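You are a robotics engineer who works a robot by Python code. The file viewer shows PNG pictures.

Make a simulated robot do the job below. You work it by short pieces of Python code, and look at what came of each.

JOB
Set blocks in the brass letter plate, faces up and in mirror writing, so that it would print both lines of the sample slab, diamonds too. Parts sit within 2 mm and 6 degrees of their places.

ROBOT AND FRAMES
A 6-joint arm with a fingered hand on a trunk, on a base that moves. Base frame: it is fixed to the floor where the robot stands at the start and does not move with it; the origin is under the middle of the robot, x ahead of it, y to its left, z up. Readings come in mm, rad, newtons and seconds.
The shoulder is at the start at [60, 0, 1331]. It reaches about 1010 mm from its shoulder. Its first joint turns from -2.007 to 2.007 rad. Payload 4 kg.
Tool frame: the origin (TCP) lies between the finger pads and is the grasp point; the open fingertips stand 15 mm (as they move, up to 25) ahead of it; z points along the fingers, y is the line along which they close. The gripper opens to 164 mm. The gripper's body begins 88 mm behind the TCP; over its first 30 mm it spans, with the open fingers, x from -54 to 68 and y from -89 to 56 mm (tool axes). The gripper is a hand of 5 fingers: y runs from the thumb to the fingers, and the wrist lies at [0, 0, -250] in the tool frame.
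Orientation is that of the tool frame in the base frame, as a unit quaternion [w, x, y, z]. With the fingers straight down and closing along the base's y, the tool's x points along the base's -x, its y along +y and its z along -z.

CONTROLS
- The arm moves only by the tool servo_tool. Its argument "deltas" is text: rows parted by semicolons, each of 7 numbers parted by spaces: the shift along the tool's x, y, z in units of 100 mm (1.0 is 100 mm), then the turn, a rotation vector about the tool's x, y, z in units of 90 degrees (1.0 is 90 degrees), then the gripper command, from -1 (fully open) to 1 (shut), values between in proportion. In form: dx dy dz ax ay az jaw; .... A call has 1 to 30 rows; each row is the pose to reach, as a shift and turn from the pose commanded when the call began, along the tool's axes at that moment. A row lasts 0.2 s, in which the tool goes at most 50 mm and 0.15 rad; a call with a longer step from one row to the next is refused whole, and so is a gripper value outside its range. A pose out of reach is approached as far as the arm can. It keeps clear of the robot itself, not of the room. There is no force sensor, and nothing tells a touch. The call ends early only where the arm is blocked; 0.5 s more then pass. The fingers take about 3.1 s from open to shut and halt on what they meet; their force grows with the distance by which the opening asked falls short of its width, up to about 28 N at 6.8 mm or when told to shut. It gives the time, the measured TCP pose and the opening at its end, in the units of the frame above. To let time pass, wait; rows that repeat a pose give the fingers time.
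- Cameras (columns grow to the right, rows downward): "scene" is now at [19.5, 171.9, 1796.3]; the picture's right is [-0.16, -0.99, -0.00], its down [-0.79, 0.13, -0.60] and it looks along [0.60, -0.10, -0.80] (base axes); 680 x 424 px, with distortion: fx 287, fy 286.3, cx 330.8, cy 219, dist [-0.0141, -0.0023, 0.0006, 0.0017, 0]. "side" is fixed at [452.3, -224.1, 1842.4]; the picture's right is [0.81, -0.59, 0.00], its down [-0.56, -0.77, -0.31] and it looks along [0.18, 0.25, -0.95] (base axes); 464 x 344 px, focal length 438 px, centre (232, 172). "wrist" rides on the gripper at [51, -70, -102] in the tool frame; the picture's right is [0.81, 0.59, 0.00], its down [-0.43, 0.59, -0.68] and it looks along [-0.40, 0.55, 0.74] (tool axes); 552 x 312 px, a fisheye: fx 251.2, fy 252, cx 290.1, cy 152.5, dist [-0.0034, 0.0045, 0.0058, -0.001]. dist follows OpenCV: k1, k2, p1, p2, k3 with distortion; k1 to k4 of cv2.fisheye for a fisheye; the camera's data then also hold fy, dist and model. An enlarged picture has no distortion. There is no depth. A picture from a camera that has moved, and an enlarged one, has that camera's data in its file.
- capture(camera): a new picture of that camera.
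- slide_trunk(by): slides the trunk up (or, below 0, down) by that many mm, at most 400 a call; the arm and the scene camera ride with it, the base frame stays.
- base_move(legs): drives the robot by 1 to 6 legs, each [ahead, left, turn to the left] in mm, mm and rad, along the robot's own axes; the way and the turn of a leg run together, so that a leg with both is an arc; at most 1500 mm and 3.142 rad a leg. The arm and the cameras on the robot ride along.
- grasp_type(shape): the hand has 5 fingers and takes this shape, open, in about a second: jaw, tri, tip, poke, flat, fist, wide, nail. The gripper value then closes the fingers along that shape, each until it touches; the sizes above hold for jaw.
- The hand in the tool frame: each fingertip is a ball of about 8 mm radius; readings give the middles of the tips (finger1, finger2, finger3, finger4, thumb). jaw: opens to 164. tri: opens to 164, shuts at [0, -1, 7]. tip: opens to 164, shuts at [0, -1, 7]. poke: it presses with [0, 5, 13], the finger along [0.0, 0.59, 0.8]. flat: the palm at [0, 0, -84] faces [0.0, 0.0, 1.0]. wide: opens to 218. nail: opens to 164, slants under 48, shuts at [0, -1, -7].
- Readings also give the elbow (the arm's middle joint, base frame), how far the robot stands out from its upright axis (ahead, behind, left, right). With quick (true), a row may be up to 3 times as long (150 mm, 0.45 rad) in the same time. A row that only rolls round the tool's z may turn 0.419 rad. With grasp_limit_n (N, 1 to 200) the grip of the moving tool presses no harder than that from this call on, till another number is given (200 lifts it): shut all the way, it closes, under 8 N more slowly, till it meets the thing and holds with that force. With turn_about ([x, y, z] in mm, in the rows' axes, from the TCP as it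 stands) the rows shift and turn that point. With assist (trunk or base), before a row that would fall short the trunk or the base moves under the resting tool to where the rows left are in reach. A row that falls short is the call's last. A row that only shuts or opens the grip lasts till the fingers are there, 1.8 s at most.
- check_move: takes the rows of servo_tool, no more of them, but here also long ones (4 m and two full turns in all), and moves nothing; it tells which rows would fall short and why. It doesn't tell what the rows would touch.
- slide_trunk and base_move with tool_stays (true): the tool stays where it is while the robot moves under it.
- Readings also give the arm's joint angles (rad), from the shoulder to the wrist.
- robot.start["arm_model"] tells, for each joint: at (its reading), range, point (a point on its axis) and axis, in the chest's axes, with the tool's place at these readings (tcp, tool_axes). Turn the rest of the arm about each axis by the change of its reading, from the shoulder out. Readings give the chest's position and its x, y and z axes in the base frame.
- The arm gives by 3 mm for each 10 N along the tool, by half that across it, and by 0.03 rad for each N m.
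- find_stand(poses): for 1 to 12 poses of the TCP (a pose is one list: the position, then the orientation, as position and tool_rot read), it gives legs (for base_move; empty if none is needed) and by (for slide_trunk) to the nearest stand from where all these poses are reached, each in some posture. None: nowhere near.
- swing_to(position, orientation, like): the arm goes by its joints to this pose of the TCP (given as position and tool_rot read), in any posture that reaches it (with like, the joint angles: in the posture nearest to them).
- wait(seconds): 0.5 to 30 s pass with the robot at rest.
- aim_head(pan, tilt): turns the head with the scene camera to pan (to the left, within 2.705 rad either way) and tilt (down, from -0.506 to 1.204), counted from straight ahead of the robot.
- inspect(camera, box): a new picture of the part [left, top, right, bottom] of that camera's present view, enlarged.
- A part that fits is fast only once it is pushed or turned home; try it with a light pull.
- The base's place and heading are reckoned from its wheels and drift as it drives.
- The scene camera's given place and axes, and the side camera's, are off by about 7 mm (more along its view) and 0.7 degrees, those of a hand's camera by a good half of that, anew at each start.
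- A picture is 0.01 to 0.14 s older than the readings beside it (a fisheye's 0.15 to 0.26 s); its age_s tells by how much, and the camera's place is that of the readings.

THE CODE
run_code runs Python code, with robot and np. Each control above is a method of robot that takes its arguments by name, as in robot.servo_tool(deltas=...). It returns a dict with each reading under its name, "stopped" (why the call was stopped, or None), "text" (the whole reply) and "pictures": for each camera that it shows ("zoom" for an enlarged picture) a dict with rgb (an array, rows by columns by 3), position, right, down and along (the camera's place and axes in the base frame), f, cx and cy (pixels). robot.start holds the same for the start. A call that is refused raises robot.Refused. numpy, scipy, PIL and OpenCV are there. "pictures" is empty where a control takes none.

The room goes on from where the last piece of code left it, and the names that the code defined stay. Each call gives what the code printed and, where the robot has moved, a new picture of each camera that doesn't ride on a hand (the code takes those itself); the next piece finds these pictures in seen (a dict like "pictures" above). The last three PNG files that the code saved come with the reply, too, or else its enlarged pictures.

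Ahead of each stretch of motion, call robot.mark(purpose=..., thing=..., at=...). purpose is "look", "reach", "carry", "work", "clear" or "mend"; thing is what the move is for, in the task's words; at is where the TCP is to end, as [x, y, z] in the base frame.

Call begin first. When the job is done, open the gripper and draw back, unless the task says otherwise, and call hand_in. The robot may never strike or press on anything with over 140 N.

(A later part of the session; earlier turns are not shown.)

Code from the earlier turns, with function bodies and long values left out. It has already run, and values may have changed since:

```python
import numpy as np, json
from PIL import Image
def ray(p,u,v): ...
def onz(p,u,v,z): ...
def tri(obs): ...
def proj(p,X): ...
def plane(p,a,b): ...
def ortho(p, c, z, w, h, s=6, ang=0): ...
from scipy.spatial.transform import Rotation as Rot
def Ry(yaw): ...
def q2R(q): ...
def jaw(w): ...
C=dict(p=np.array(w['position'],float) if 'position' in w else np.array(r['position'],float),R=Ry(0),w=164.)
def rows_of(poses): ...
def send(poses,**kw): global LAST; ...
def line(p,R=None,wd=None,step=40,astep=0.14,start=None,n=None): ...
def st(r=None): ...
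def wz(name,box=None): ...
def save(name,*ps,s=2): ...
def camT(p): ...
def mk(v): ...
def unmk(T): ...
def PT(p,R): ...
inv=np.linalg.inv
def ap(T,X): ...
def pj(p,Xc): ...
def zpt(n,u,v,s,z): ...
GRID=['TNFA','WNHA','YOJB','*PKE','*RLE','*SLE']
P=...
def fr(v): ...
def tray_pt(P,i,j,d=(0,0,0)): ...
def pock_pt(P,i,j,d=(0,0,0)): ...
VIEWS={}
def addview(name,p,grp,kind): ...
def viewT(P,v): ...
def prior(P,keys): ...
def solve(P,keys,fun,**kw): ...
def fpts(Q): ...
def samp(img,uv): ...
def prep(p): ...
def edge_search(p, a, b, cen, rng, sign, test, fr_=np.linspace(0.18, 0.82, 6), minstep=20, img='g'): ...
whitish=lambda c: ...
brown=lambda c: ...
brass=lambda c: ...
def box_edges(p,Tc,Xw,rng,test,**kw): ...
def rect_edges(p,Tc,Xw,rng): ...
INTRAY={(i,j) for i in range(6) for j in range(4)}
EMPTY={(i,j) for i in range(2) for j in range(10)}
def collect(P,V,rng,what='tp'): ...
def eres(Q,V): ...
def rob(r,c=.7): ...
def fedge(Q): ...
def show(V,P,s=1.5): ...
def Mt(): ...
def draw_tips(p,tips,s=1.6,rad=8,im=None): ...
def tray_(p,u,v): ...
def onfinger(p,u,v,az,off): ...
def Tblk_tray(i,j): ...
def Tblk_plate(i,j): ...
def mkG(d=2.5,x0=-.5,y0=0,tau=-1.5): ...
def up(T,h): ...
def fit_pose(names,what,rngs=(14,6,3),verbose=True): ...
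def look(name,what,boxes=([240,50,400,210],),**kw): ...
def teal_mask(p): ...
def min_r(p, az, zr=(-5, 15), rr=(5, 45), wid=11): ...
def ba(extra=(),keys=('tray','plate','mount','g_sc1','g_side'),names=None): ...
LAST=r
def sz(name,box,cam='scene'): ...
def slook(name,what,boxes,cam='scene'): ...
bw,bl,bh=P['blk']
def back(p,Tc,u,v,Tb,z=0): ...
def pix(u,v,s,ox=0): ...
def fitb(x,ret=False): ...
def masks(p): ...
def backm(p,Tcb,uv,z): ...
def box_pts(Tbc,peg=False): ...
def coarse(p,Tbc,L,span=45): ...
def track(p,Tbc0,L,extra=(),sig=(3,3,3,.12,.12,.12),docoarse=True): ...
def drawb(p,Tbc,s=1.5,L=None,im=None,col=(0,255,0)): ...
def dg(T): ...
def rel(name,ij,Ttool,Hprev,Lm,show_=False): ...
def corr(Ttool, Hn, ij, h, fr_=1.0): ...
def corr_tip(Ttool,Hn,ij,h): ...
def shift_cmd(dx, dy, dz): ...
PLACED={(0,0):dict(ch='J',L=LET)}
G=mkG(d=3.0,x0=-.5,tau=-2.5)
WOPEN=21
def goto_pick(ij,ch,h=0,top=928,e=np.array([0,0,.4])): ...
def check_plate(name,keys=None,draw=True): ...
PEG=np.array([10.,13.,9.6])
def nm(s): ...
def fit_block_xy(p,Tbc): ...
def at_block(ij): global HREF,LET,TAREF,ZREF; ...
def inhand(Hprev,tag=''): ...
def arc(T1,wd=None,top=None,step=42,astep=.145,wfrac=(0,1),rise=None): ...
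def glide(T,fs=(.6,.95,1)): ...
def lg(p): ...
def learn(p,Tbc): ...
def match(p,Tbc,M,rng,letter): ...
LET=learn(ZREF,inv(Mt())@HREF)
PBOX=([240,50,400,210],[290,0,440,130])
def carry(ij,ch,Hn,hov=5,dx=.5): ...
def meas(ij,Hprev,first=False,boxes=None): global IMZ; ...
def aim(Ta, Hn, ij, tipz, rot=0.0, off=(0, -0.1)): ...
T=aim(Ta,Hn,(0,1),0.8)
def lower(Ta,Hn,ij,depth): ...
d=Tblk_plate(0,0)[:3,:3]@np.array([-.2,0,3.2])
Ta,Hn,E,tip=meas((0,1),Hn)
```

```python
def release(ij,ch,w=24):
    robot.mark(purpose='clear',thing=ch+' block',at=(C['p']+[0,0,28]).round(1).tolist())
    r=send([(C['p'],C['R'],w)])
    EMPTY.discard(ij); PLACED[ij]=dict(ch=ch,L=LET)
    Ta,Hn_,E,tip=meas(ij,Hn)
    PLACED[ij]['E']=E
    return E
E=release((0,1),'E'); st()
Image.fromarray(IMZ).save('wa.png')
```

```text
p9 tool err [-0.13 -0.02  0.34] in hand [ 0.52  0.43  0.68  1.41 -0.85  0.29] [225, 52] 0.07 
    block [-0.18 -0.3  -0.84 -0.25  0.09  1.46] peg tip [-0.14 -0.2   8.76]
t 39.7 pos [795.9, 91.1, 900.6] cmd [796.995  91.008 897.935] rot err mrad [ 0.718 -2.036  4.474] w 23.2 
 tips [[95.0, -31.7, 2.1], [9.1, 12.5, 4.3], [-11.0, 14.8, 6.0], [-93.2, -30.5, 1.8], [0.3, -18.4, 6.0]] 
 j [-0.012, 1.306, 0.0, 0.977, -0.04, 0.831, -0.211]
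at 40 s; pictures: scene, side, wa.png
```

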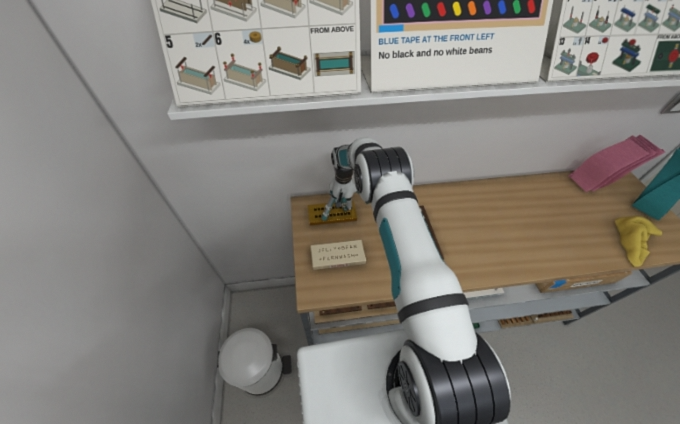

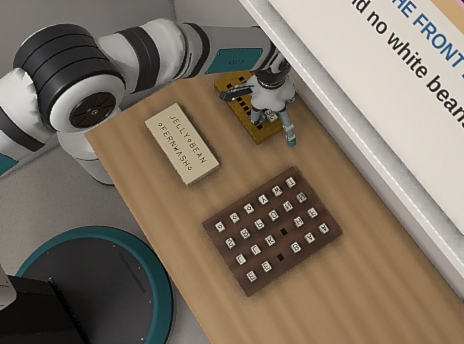

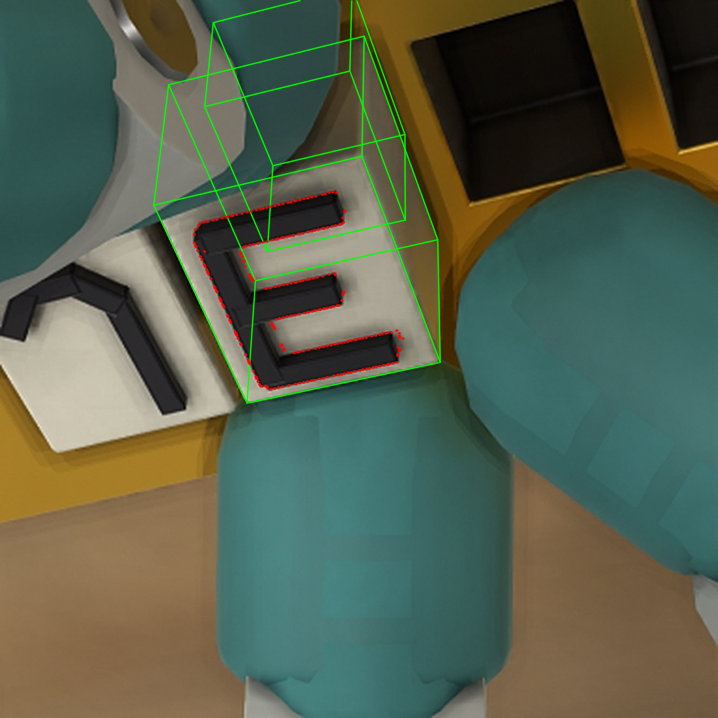

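```python
EINF=np.array([-.4,-.1,.7])
def idle_clear(Ttool):
    # least distance of the lowered idle fingertips' middles to placed blocks and to the plate
    out=[]
    for t in ([89,-29,5],[-89,-29,5]):
        X=ap(Ttool,t); d=[]
        for ij in PLACED:
            q=ap(inv(up(Tblk_plate(*ij),.9)),X); d.append(np.linalg.norm(np.maximum(np.abs(q-[0,0,5.7])-[bw/2,bl/2,6.7],0)))
        q=ap(inv(fr(P['plate'])),X); out.append((round(min(d),1),round(float(np.linalg.norm(np.maximum(np.abs(q+[0,0,10])-[45,95,10],0))),1)))
    return out
def pick(tij,ch,tau=-2.5,d=3.0):
    global G,Hn,IM0
    G=mkG(d=d,x0=-.5,tau=tau); Tg=Tblk_tray(*tij)@G; T=Tg.copy(); T[:3,3]-=np.array([-.2,0,.6])
    robot.mark(purpose='reach',thing=ch+' block in the tray',at=Tg[:3,3].round(1).tolist())
    rows=arc(T,wd=WOPEN,top=925,wfrac=(.1,.4),rise=[5,15])
    r=send(rows); assert not r['stopped']
    T=at_block(tij); IM0=drawb(ZREF,T,1.3,LET); off=dg(G@HREF)
    assert len(LET['X'])>60
    if abs(off[0])>1.6 or abs(off[1])>1.8 or abs(off[2])>1.8: raise RuntimeError('off at the block %s'%off)
    return grip(tij)
def grip(tij):
    global Hn
    r=send([(C['p'],C['R'],15)],grasp_limit_n=6); INTRAY.discard(tij)
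    Hn,z,T=inhand(HREF,'closed w=%.1f'%r['gripper_width']); v=dg(G@Hn)
    assert np.abs(v[:3]).max()<4 and np.abs(v[3:]).max()<8
def boxes_for(ij): return PBOX if ij[1]<5 else PBOX+([190,0,340,130],)
def align(ij,first=True):
    global Ta,Hn,E,tip
    if first:
        v=dg(E); big=np.abs(v[3:]).max()>2.5
        T=aim(Ta,Hn,ij,1.0,rot=.85 if big else 0); T[:3,3]-=.7*(EINF-(Ta[:3,3]-C['p']))
        send(glide(T)); Ta,Hn,E,tip=meas(ij,Hn,boxes=boxes_for(ij))
    for k in range(3):
        if abs(tip[0])<.6 and abs(tip[1]+.1)<.6: return
        T=aim(Ta,Hn,ij,min(max(-tip[2],.7),1.5)); send(glide(T,(.9,1))); Ta,Hn,E,tip=meas(ij,Hn,boxes=boxes_for(ij))
    raise RuntimeError('not aligned')
def insert(ij,depth=6.0):
    global Ta,Hn,E,tip
    H0=Hn; lower(Ta,Hn,ij,3.); Ta,Hn,E,tip=meas(ij,Hn,boxes=boxes_for(ij))
    ch_=dg(inv(H0)@Hn)
    if tip[2]<1.2 or np.abs(ch_[3:]).max()>4: raise RuntimeError('did not enter %s %s'%(tip,ch_))
    deeper(ij,depth)
def deeper(ij,depth):
    global Ta,Hn,E,tip
    v=dg(E); dz=depth-tip[2]-.5*max(0,(Ta[2,3]-C['p'][2])-.7)
    if dz>.8:
        d=Tblk_plate(0,0)[:3,:3]@np.array([-.5*tip[0],-.5*tip[1],dz])
        send(glide(PT(C['p']+d,C['R']),(.65,1))); Ta,Hn,E,tip=meas(ij,Hn,boxes=boxes_for(ij))
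    if tip[2]<2.8: raise RuntimeError('too shallow')
def release(ij,ch,w=24):
    robot.mark(purpose='clear',thing=ch+' block',at=C['p'].round(1).tolist())
    r=send([(C['p'],C['R'],w)])
    EMPTY.discard(ij); PLACED[ij]=dict(ch=ch,L=LET)
    Ta_,Hn_,E,tip=meas(ij,inv(Ta)@up(Tblk_plate(*ij),1),boxes=boxes_for(ij))
    PLACED[ij]['E']=E; v=dg(E)
    if v[2]<-1.6 or np.abs(v[3:]).max()>4: raise RuntimeError('not seated %s'%v)
def place(ij,ch,depth=6.0):
    global Ta,Hn,E,tip
    r=carry(ij,ch,Hn,hov=4.5); assert not r['stopped']
    Ta,Hn,E,tip=meas(ij,Hn,True,boxes=boxes_for(ij))
    assert np.abs(tip[:2]).max()<4 and np.abs(dg(E)[3:]).max()<10
    print('idle fingers',idle_clear(up(Tblk_plate(*ij),PEG[2]-depth)@inv(Hn)))
    align(ij); insert(ij,depth); release(ij,ch)
def one(tij,ij,ch,tau=-2.5,depth=6.0,d=3.0):
    assert GRID[tij[0]][tij[1]]==ch and tij in INTRAY and ij in EMPTY
    print('=====',ch,tij,'->',ij)
    name={'*':'diamond'}.get(ch,ch)
    try:
        pick(tij,name,tau,d); place(ij,name,depth)
    finally:
        Image.fromarray(np.hstack([IM0,IMZ])).save('b_%d_%d.png'%ij)
one((4,2),(0,2),'L'); print(LAST['clock'])
```

```text
===== L (4, 2) -> (0, 2)
t10 tool err [-0.19  0.13  0.41] block off its place [ 0.03  0.68  0.    0.    0.   -0.23] block vs plan [ 0.03  0.83 -0.19 -0.1   0.05 -0.39] letter pts 259
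closed w=19.7 in hand [ 1.18  1.67 -1.44  3.7  -1.71  1.19] [252, 32] 0.06
p12 tool err [-0.4   0.76  0.58] in hand [ 0.44  1.48 -0.63  1.99  1.22  3.18] [159, 31] 0.08 
    block [  0.53  -0.56 -13.83  -1.77   3.23   2.03] peg tip [ 1.76  0.14 -4.27]
idle fingers [(np.float64(99.3), 7.1), (np.float64(53.2), 36.4)]
p13 tool err [-0.41 -0.68  0.7 ] in hand [ 0.56  1.27 -0.67  1.21  1.26  2.32] [148, 32] 0.09 
    block [ -0.92  -0.4  -10.68  -0.85   0.38  -0.66] peg tip [-0.77 -0.07 -1.08]
p14 tool err [-0.4  -1.25  0.52] in hand [ 0.55  1.28 -0.65  1.22  1.28  2.34] [155, 35] 0.08 
    block [ -0.72  -0.37 -10.48  -0.87   0.4   -0.63] peg tip [-0.57 -0.03 -0.89]
p15 tool err [-0.53 -0.55  1.22] in hand [ 0.61  1.3  -0.64  1.34  0.54  2.5 ] [150, 31] 0.07 
    block [ 0.6  -0.58 -7.27 -0.74 -0.34 -0.44] peg tip [ 0.46 -0.29  2.33]
p16 tool err [-0.43 -0.17  1.39] in hand [ 0.63  1.26 -0.68  1.33  0.03  2.57] [144, 26] 0.08 
    block [ 0.76 -0.4  -4.08 -0.79 -0.88 -0.35] peg tip [ 0.42 -0.09  5.52]
p17 tool err [-0.5  -0.06  0.61] in hand [-0.38  1.35  1.98  1.87  0.98  0.88] [195, 50] 0.09 
    block [-0.17 -0.25 -0.65 -0.16  0.1  -2.05] peg tip [-0.13 -0.19  8.95]
54.6
at 55 s; pictures: scene, side, b_0_2.png
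```

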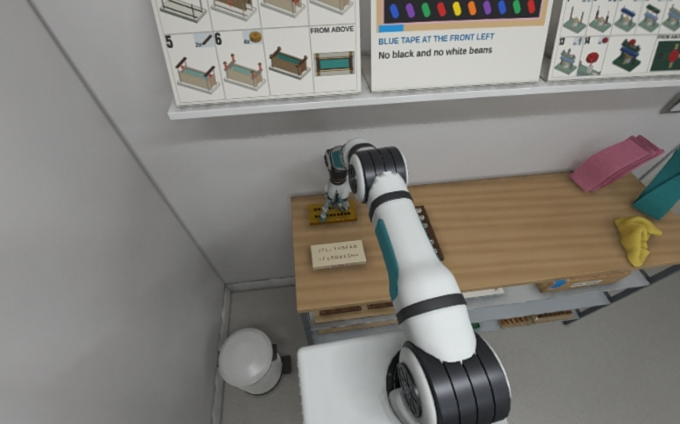

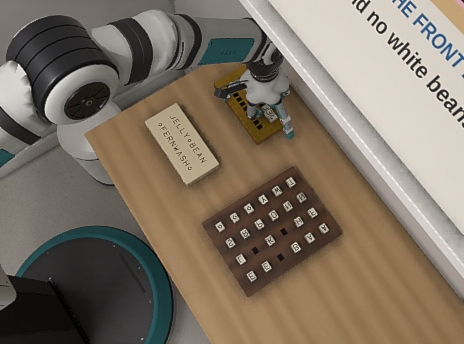

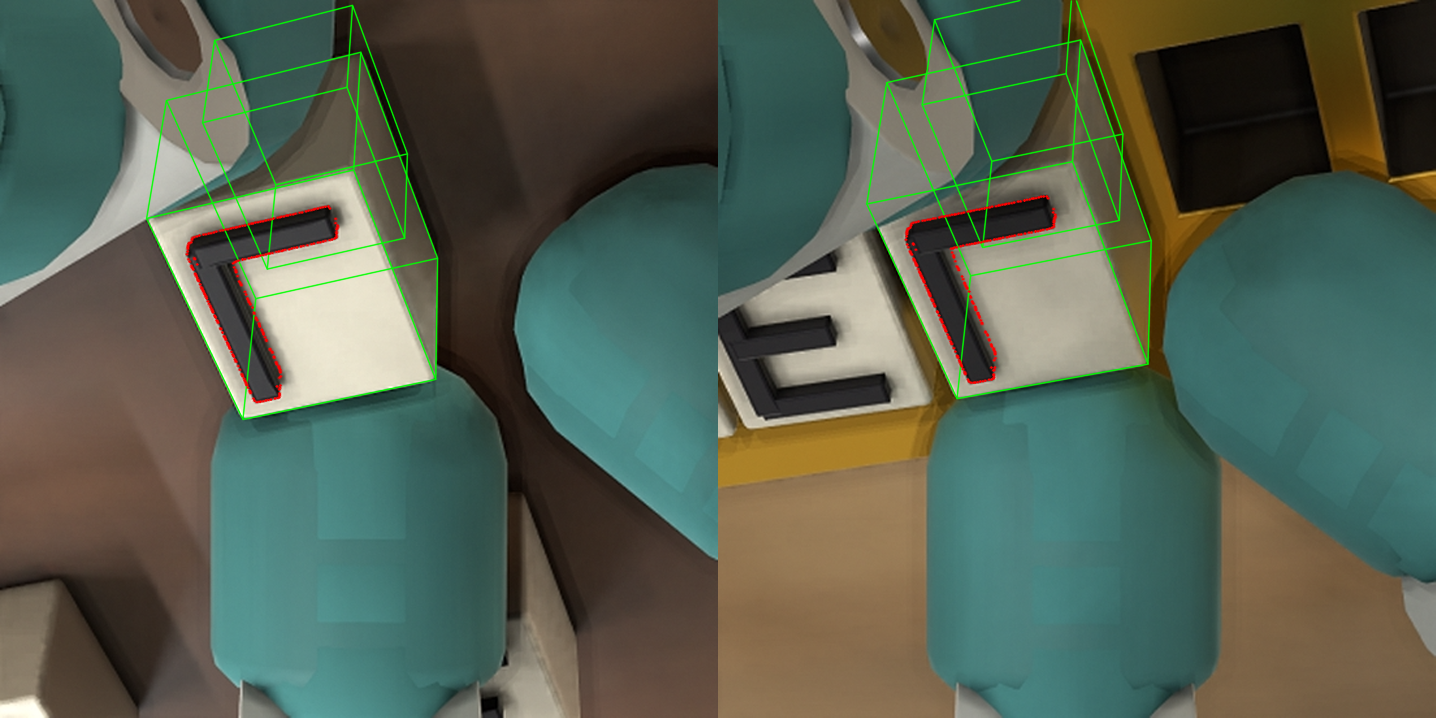

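```python
EINF=np.array([-.35,-.08,.6]); HP=mk([.5,1.0,-1.0,np.radians(1.3),np.radians(.5),np.radians(1.2)])
def aim2(ij,tipz,k,rot=0.):
    T=aim(Ta,Hn,ij,tipz,rot); e=Ta[:3,3]-C['p']; T[:3,3]+=(1-k)*(e-EINF); return T
def carry(ij,ch,Hn,hov=5,dx=.1):
    Hp=inv(G)@mk(.6*unmk(HP)+.4*unmk(G@Hn)*[1,1,1,.5,.5,.5])
    Tt=up(Tblk_plate(*ij)@mk([dx,0,0,0,0,0]),PEG[2]+hov)@inv(Hp); Tt[:3,3]-=EINF
    robot.mark(purpose='carry',thing=ch+' block',at=(up(Tblk_plate(*ij),3)@inv(Hp))[:3,3].round(1).tolist())
    return send(arc(Tt,top=928,rise=[4,12,26]))
def align(ij,first=True):
    global Ta,Hn,E,tip
    if first:
        v=dg(E); big=np.abs(v[3:]).max()>2.5
        send(glide(aim2(ij,1.0,.1,rot=.7 if big else 0),(.55,.9,1))); Ta,Hn,E,tip=meas(ij,Hn,boxes=boxes_for(ij))
    for k in range(3):
        if abs(tip[0])<.85 and abs(tip[1]+.1)<.85: return
        send(glide(aim2(ij,.8,.5),(.8,.95,1))); Ta,Hn,E,tip=meas(ij,Hn,boxes=boxes_for(ij))
    raise RuntimeError('not aligned')
def lower(Ta_,Hn_,ij,depth):
    T0=aim2(ij,.5,.5); T1=aim2(ij,-depth,.4)
    return send([(T0[:3,3],T0[:3,:3],C['w'])]+[(T0[:3,3]+(T1[:3,3]-T0[:3,3])*f,T1[:3,:3],C['w']) for f in (.2,.55,.93,1)])
def place(ij,ch,depth=6.0):
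    global Ta,Hn,E,tip
    r=carry(ij,ch,Hn); assert not r['stopped']
    Ta,Hn,E,tip=meas(ij,Hn,True,boxes=boxes_for(ij))
    assert np.abs(tip[:2]).max()<4 and np.abs(dg(E)[3:]).max()<10
    print('idle fingers',np.array(idle_clear(up(Tblk_plate(*ij),PEG[2]-depth)@inv(Hn))).ravel())
    align(ij); insert(ij,depth); release(ij,ch)
one((5,2),(0,3),'L'); print(LAST['clock'])
one((2,0),(0,4),'Y',tau=-3.5); print(LAST['clock'])
```

```text
===== L (5, 2) -> (0, 3)
t18 tool err [0.07 0.04 0.52] block off its place [ 0.02  0.69 -0.   -0.   -0.   -0.02] block vs plan [-0.23  0.76 -0.05  0.06  0.26 -0.2 ] letter pts 265
closed w=17.3 in hand [ 1.06  1.51 -0.59  1.58 -1.5  -0.64] [234, 30] 0.06
p20 tool err [-0.32  0.37  0.09] in hand [ 0.48  1.29 -0.41  2.43  0.09  2.18] [156, 32] 0.08 
    block [  0.31   0.09 -13.65   1.37   0.26   1.75] peg tip [ 0.42 -0.44 -4.06]
idle fingers [99.5  8.5 38.7 24.4]
p21 tool err [-0.67  0.15  0.84] in hand [ 0.66  1.22 -0.38  0.97 -0.05  1.25] [159, 33] 0.08 
    block [  0.24   0.02 -10.85  -0.12   0.12   0.82] peg tip [ 0.29  0.07 -1.25]
p22 tool err [-0.27 -0.41  0.46] in hand [ 0.49  0.77  0.3   0.06  1.   -0.06] [153, 35] 0.07 
    block [-0.63 -0.35 -5.67 -1.01  1.14 -0.49] peg tip [-0.19  0.03  3.92]
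p23 tool err [-0.35 -0.32  0.48] in hand [0.37 1.01 0.07 0.68 0.98 1.02] [154, 31] 0.07 
    block [-0.56 -0.22 -3.85 -0.36  1.12  0.59] peg tip [-0.13 -0.08  5.74]
p24 tool err [-0.28 -0.22  0.32] in hand [0.98 1.1  3.22 1.05 0.13 0.07] [207, 57] 0.06 
    block [ 0.15 -0.01 -0.55 -0.    0.26 -0.35] peg tip [ 0.25 -0.    9.05]
70.9
===== Y (2, 0) -> (0, 4)
t25 tool err [-0.11 -1.16  0.61] block off its place [ 0.09  0.63  0.    0.    0.   -0.72] block vs plan [-0.07 -0.49  0.02 -0.28  0.07 -0.86] letter pts 260
closed w=18.4 in hand [ 1.12  0.89 -1.47  4.16 -2.05 -0.47] [241, 36] 0.06
p27 tool err [ 0.1  -0.32  1.92] in hand [ 0.88  0.73 -1.46  2.95 -1.12  0.21] [219, 34] 0.08 
    block [  0.01   0.22 -16.18   1.25  -0.94  -0.27] peg tip [-0.35 -0.26 -6.59]
idle fingers [99.4  7.3 24.4 17.2]
p28 tool err [-0.27 -0.2   0.29] in hand [ 0.88  0.73 -1.46  2.93 -1.12  0.21] [219, 33] 0.07 
    block [  0.27   0.42 -10.16   1.18  -0.96  -0.24] peg tip [-0.1  -0.04 -0.56]
p29 tool err [-0.05  0.13  0.83] in hand [ 0.88  0.72 -1.48  3.1  -1.2   0.28] [219, 34] 0.06 
    block [ 0.64  0.59 -6.96  1.34 -1.05 -0.17] peg tip [0.24 0.08 2.63]
p30 tool err [-0.24 -0.35  0.6 ] in hand [ 0.84  0.78 -1.39  2.89 -0.84  0.23] [219, 34] 0.05 
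    block [-0.01  0.46 -3.34  1.15 -0.66 -0.21] peg tip [-0.26  0.02  6.25]
p31 tool err [-0.26 -0.24  0.53] in hand [0.37 0.64 1.24 2.   0.3  0.41] [219, 55] 0.06 
    block [-0.36  0.37 -0.63  0.3   0.5  -0.03] peg tip [-0.17  0.26  8.97]
84.3
at 84 s; pictures: scene, side, b_0_3.png, b_0_4.png
```

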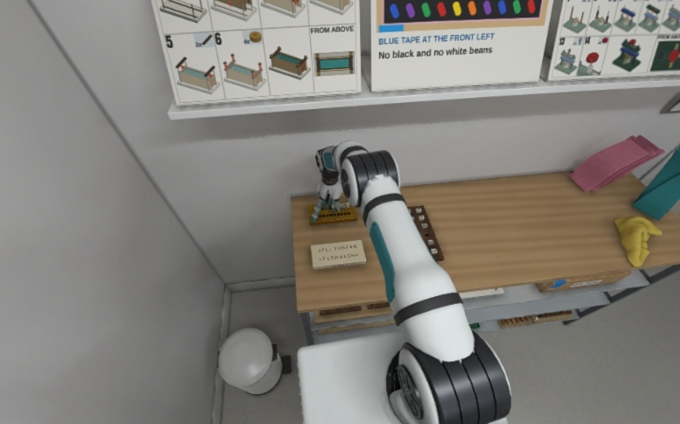

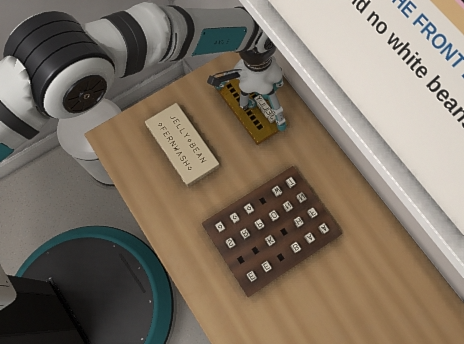

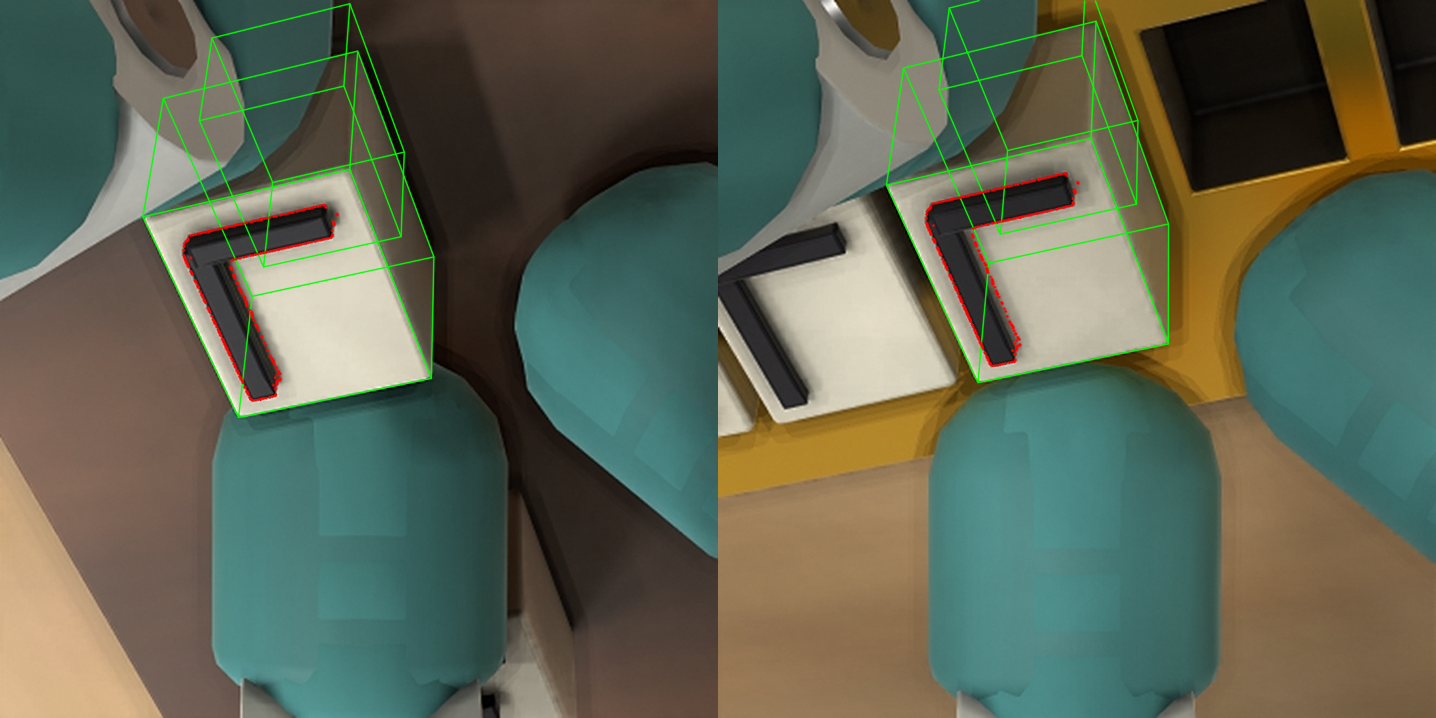

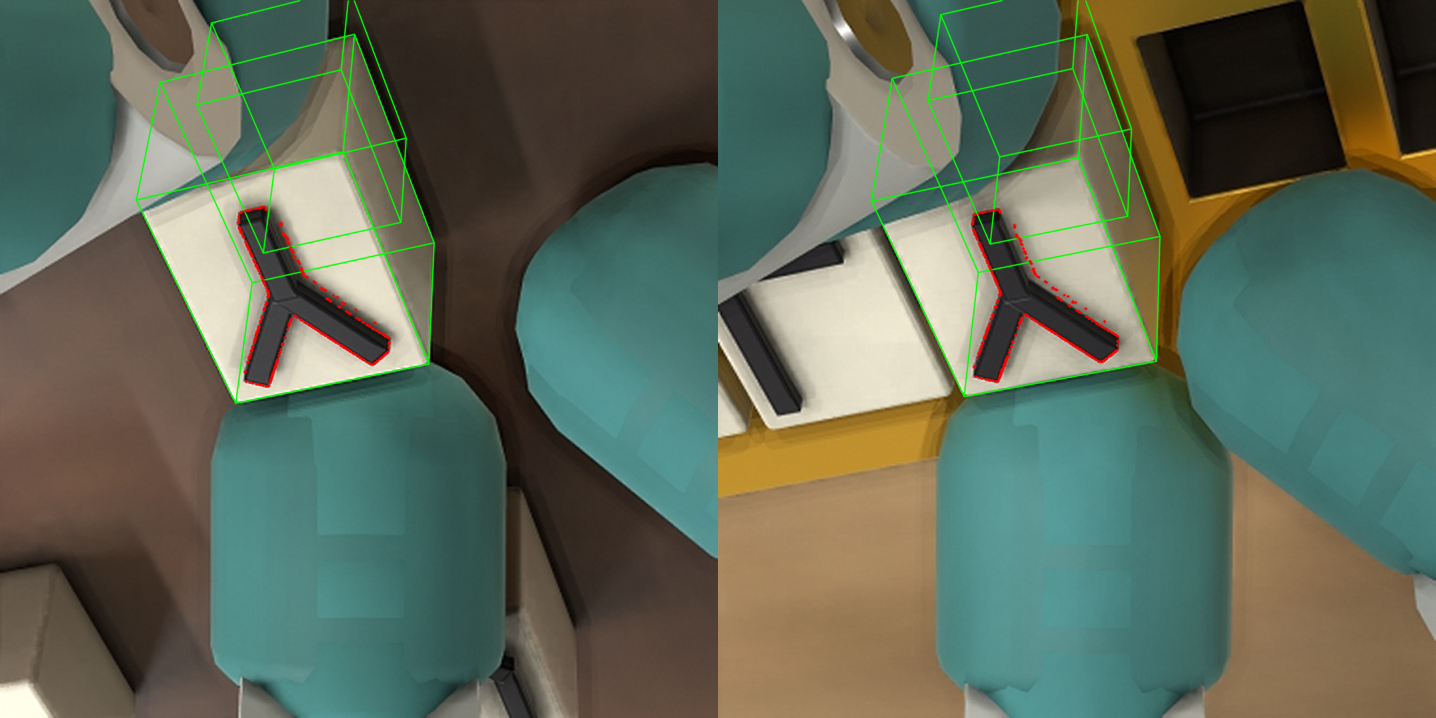

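```python
def mkG(d=2.5,x0=-.2,y0=-1.0,tau=-1.5):
    R=Rot.from_euler('y',tau,degrees=True).as_matrix()@Rot.from_euler('z',-18,degrees=True).as_matrix()
    return PT(np.array([x0+.3,y0,d])-R@np.array([-5.2,-1.69,7]),R)
HP=mk([.1,2.0-1.0,-1.0,np.radians(1.8),np.radians(0),np.radians(1.0)])
Gt=mkG(d=3.3,x0=-.5,tau=-7)
for ij in [(0,9),(1,9)]:
    T=up(Tblk_plate(*ij),20)@Gt; print(robot.check_move(deltas=rows_of([(T[:3,3],T[:3,:3],24)]))['text'])
HP=mk([.7,.1,-1.0,np.radians(1.8),np.radians(0),np.radians(1.0)])
one((3,0),(0,5),'*',tau=-3.8,d=3.3,depth=5.5); print(LAST['clock'])
one((2,3),(0,6),'B',tau=-7,d=3.3,depth=5); print(LAST['clock'])
```

```text
every row is in reach
fingertips at the last pose, as now bent (base frame): [[747.0, 291.0, 905.0], [812.0, 221.0, 912.0], [819.0, 203.0, 912.0], [798.0, 114.0, 925.0], [784.0, 204.0, 912.0]]
every row is in reach
fingertips at the last pose, as now bent (base frame): [[711.0, 293.0, 905.0], [776.0, 223.0, 912.0], [783.0, 205.0, 912.0], [762.0, 116.0, 925.0], [748.0, 206.0, 912.0]]
===== * (3, 0) -> (0, 5)
t32 tool err [-0.45 -3.38 -1.03] block off its place [ 0.01  0.46  0.   -0.   -0.   -0.29] block vs plan [ 0.04 -2.92 -1.62 -0.14  0.05 -0.38] letter pts 308
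Traceback (most recent call last):
  File "code41", line 9, in <module>
    one((3,0),(0,5),'*',tau=-3.8,d=3.3,depth=5.5); print(LAST['clock'])
    ~~~^^^^^^^^^^^^^^^^^^^^^^^^^^^^^^^^^^^^^^^^^^
  File "code39", line 69, in one
    pick(tij,name,tau,d); place(ij,name,depth)
    ~~~~^^^^^^^^^^^^^^^^
  File "code39", line 19, in pick
    if abs(off[0])>1.6 or abs(off[1])>1.8 or abs(off[2])>1.8: raise RuntimeError('off at the block %s'%off)
                                                              ^^^^^^^^^^^^^^^^^^^^^^^^^^^^^^^^^^^^^^^^^^^^^
RuntimeError: off at the block [ 0.04 -2.92 -1.62 -0.14  0.05 -0.38]
at 89 s; pictures: scene, side, b_0_5.png
```

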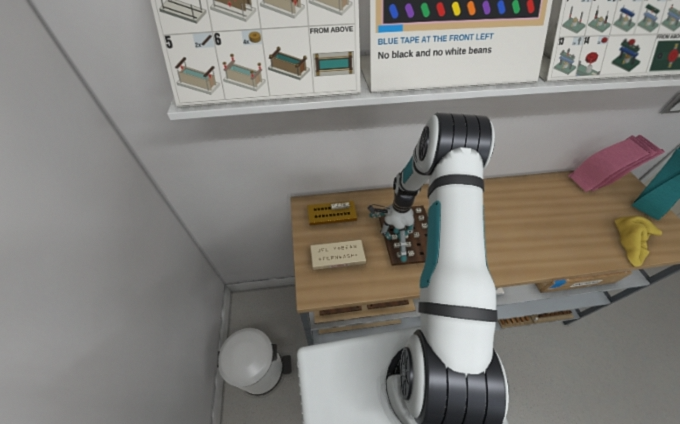

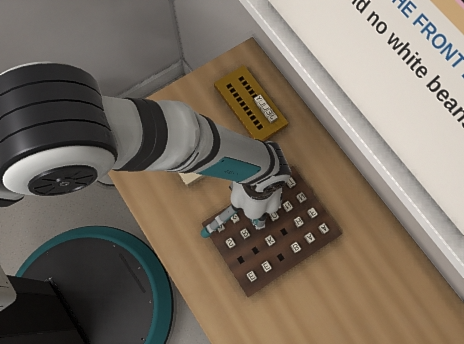

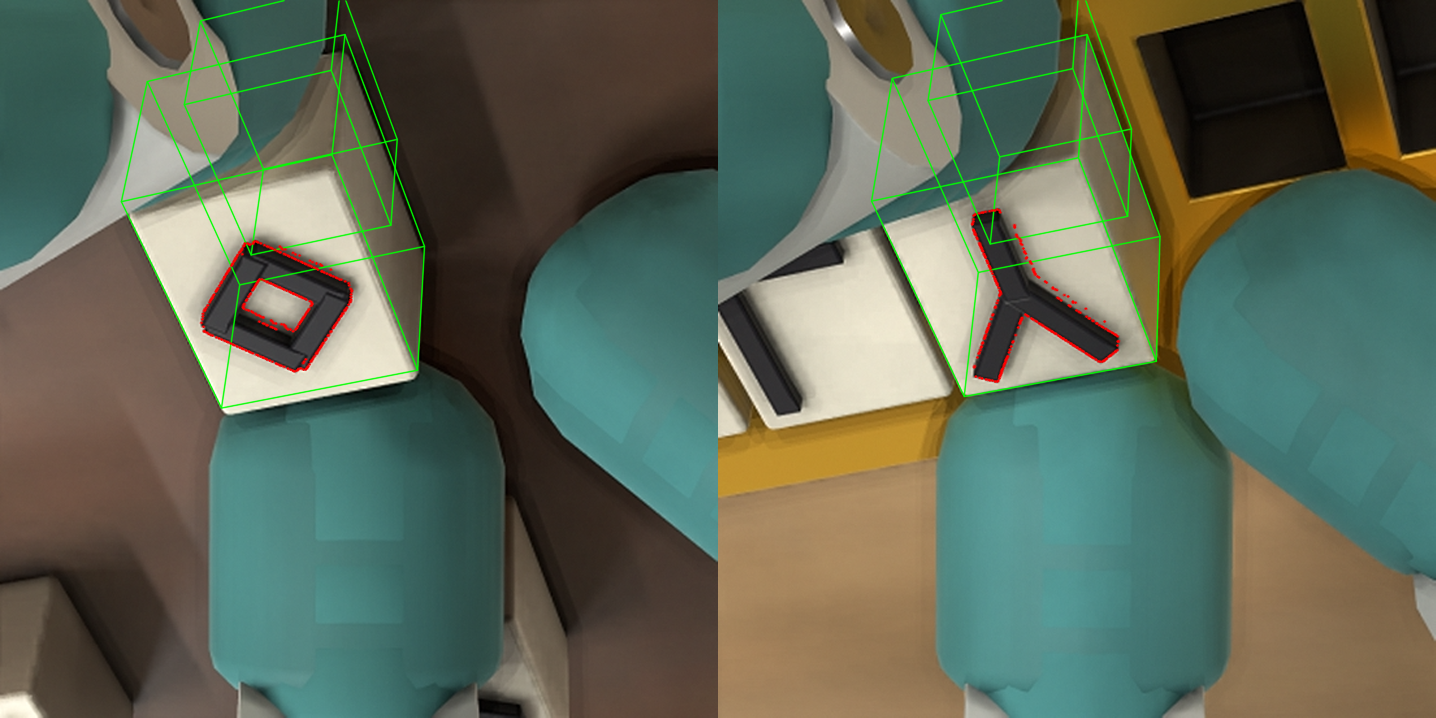

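```python
st()
n='t32'; Image.fromarray(np.hstack([show(VIEWS[n+'_0'],P),show(VIEWS[n+'_1'],P)])).save('wb.png')
LAST=robot.wait(seconds=0.5); st()
T=at_block((3,0)); Image.fromarray(drawb(ZREF,T,1.3,LET)).save('wa.png')
```

```text
t 88.9 pos [624.8, -69.6, 891.9] cmd [625.641 -69.68  890.341] rot err mrad [-0.119 -3.174 -1.294] w 21.8 
 tips [[110.3, -34.9, -7.7], [10.4, 15.2, 7.0], [-11.3, 15.4, 6.9], [-113.5, -36.3, -10.4], [0.0, -18.9, 7.1]] 
 j [0.293, 1.042, 0.0, 1.583, -0.028, 0.578, 1.052]
t 89.4 pos [624.8, -69.6, 891.9] cmd [625.641 -69.68  890.341] rot err mrad [-2.102 -3.423 -1.229] w 21.6 
 tips [[110.3, -34.9, -7.7], [10.4, 15.2, 7.0], [-11.3, 15.4, 6.9], [-113.5, -36.3, -10.4], [0.0, -18.9, 7.1]] 
 j [0.293, 1.042, 0.0, 1.583, -0.028, 0.578, 1.052]
t33 tool err [-0.17 -2.99 -0.33] block off its place [ 0.01 -0.33  0.    0.   -0.   -0.21] block vs plan [-0.22 -3.3  -0.93 -0.03  0.04 -0.3 ] letter pts 310
at 89 s; pictures: scene, side, wb.png, wa.png
```

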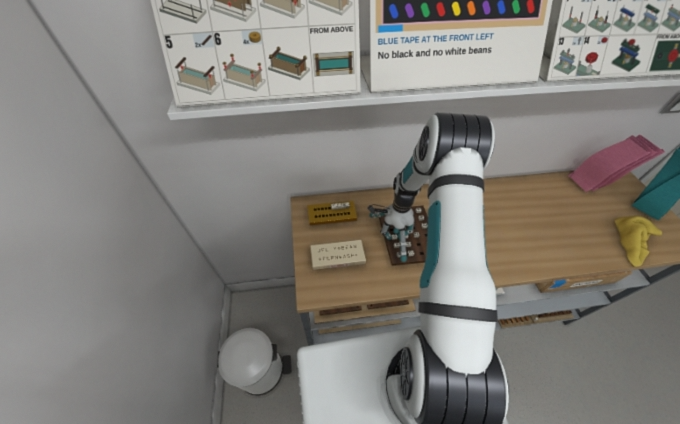

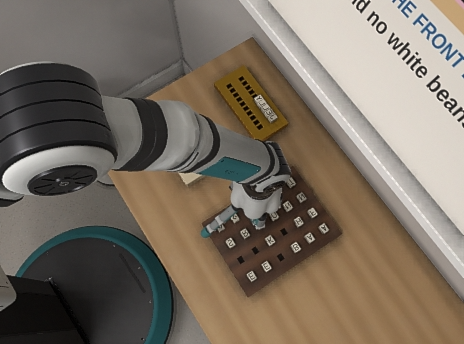

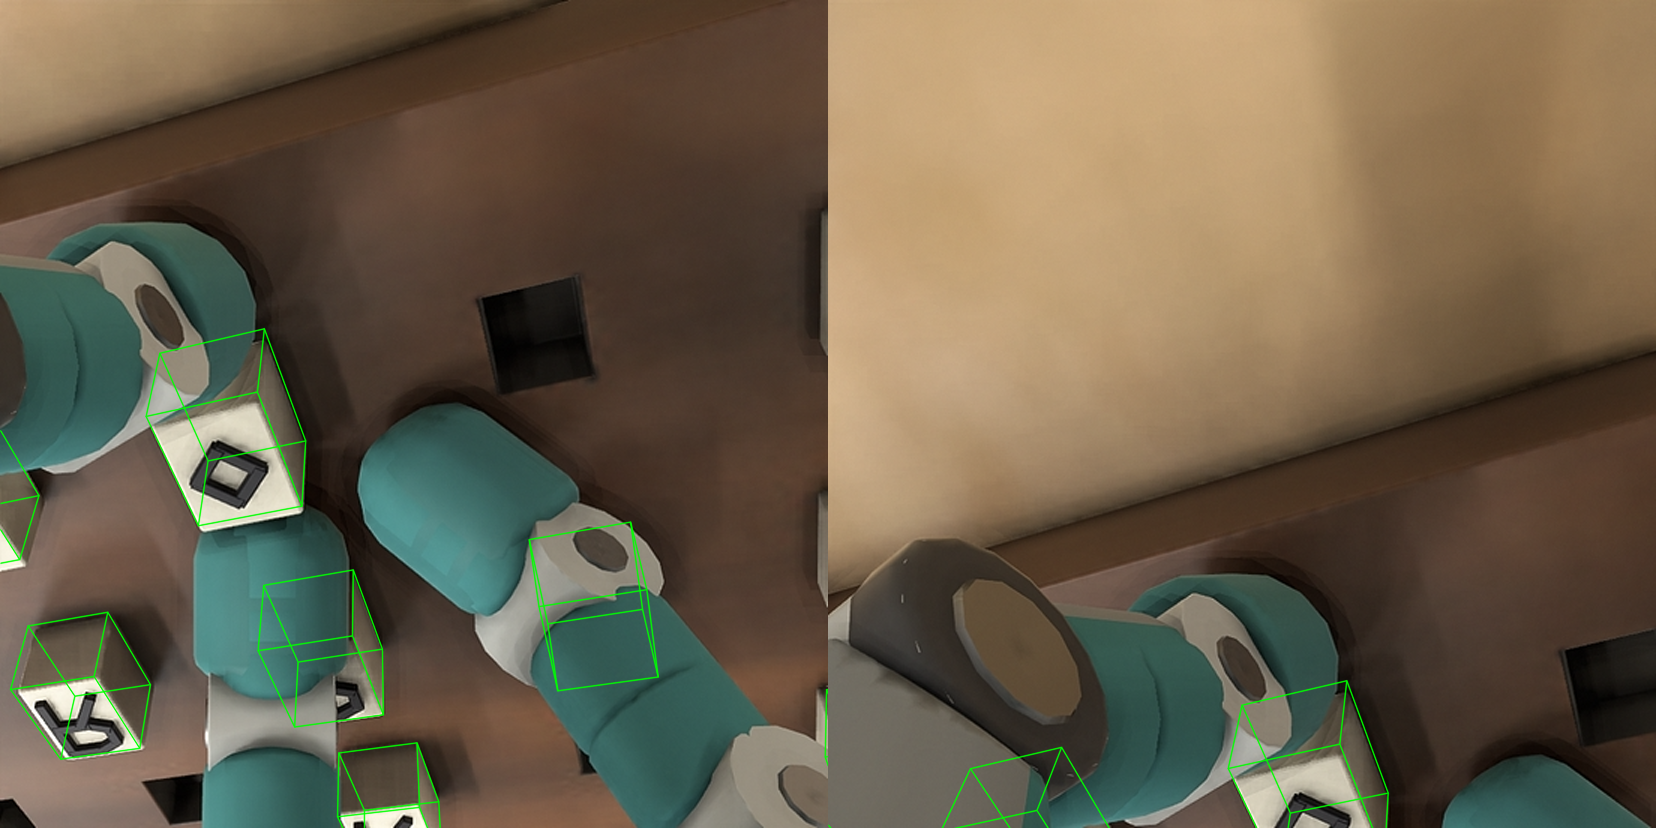

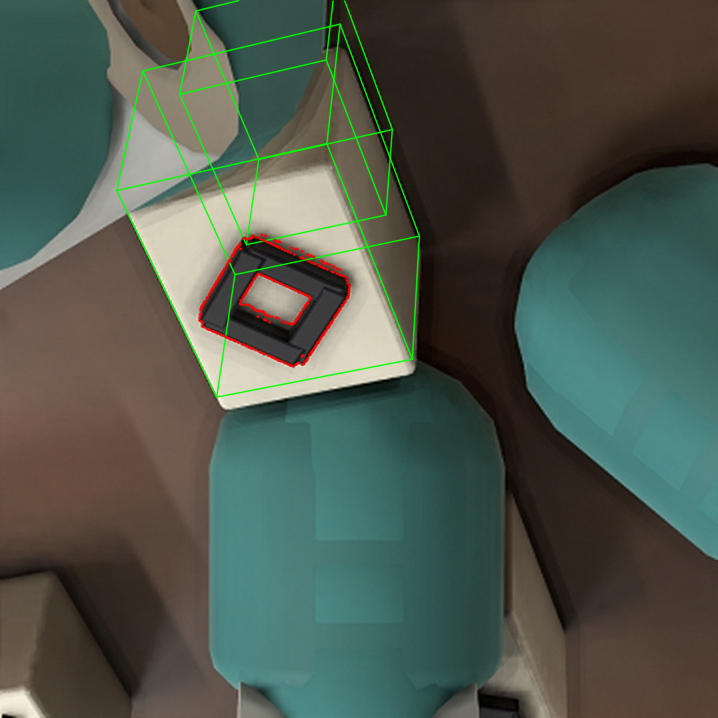

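```python
save('wa',wz('Q_all'),s=2)
TBOX=([240,50,400,210],[330,40,460,200],[190,130,330,270],[100,40,240,180])
Ta=look('Q','t',TBOX)
Image.fromarray(np.vstack([np.hstack([show(VIEWS['Q_%d'%k],P,1.2) for k in ks]) for ks in ((0,1),(2,3))])).save('wb.png')
Vd=slook('sdQ','t',[[195,155,355,305],[255,160,345,230],[225,220,335,300]],'side')
Image.fromarray(show(Vd[0],P,2.5)).save('sd.png')
```

```text
Q n 117 med 0.1 err base [ 0.636 -0.583  1.381] rot mrad [-2.3 -4.3 -3.6]
sdQ 817 0.23219391630584443 [0.717 3.424 4.943 0.003 0.006 0.002]
at 89 s; pictures: wa.png, wb.png, sd.png
```

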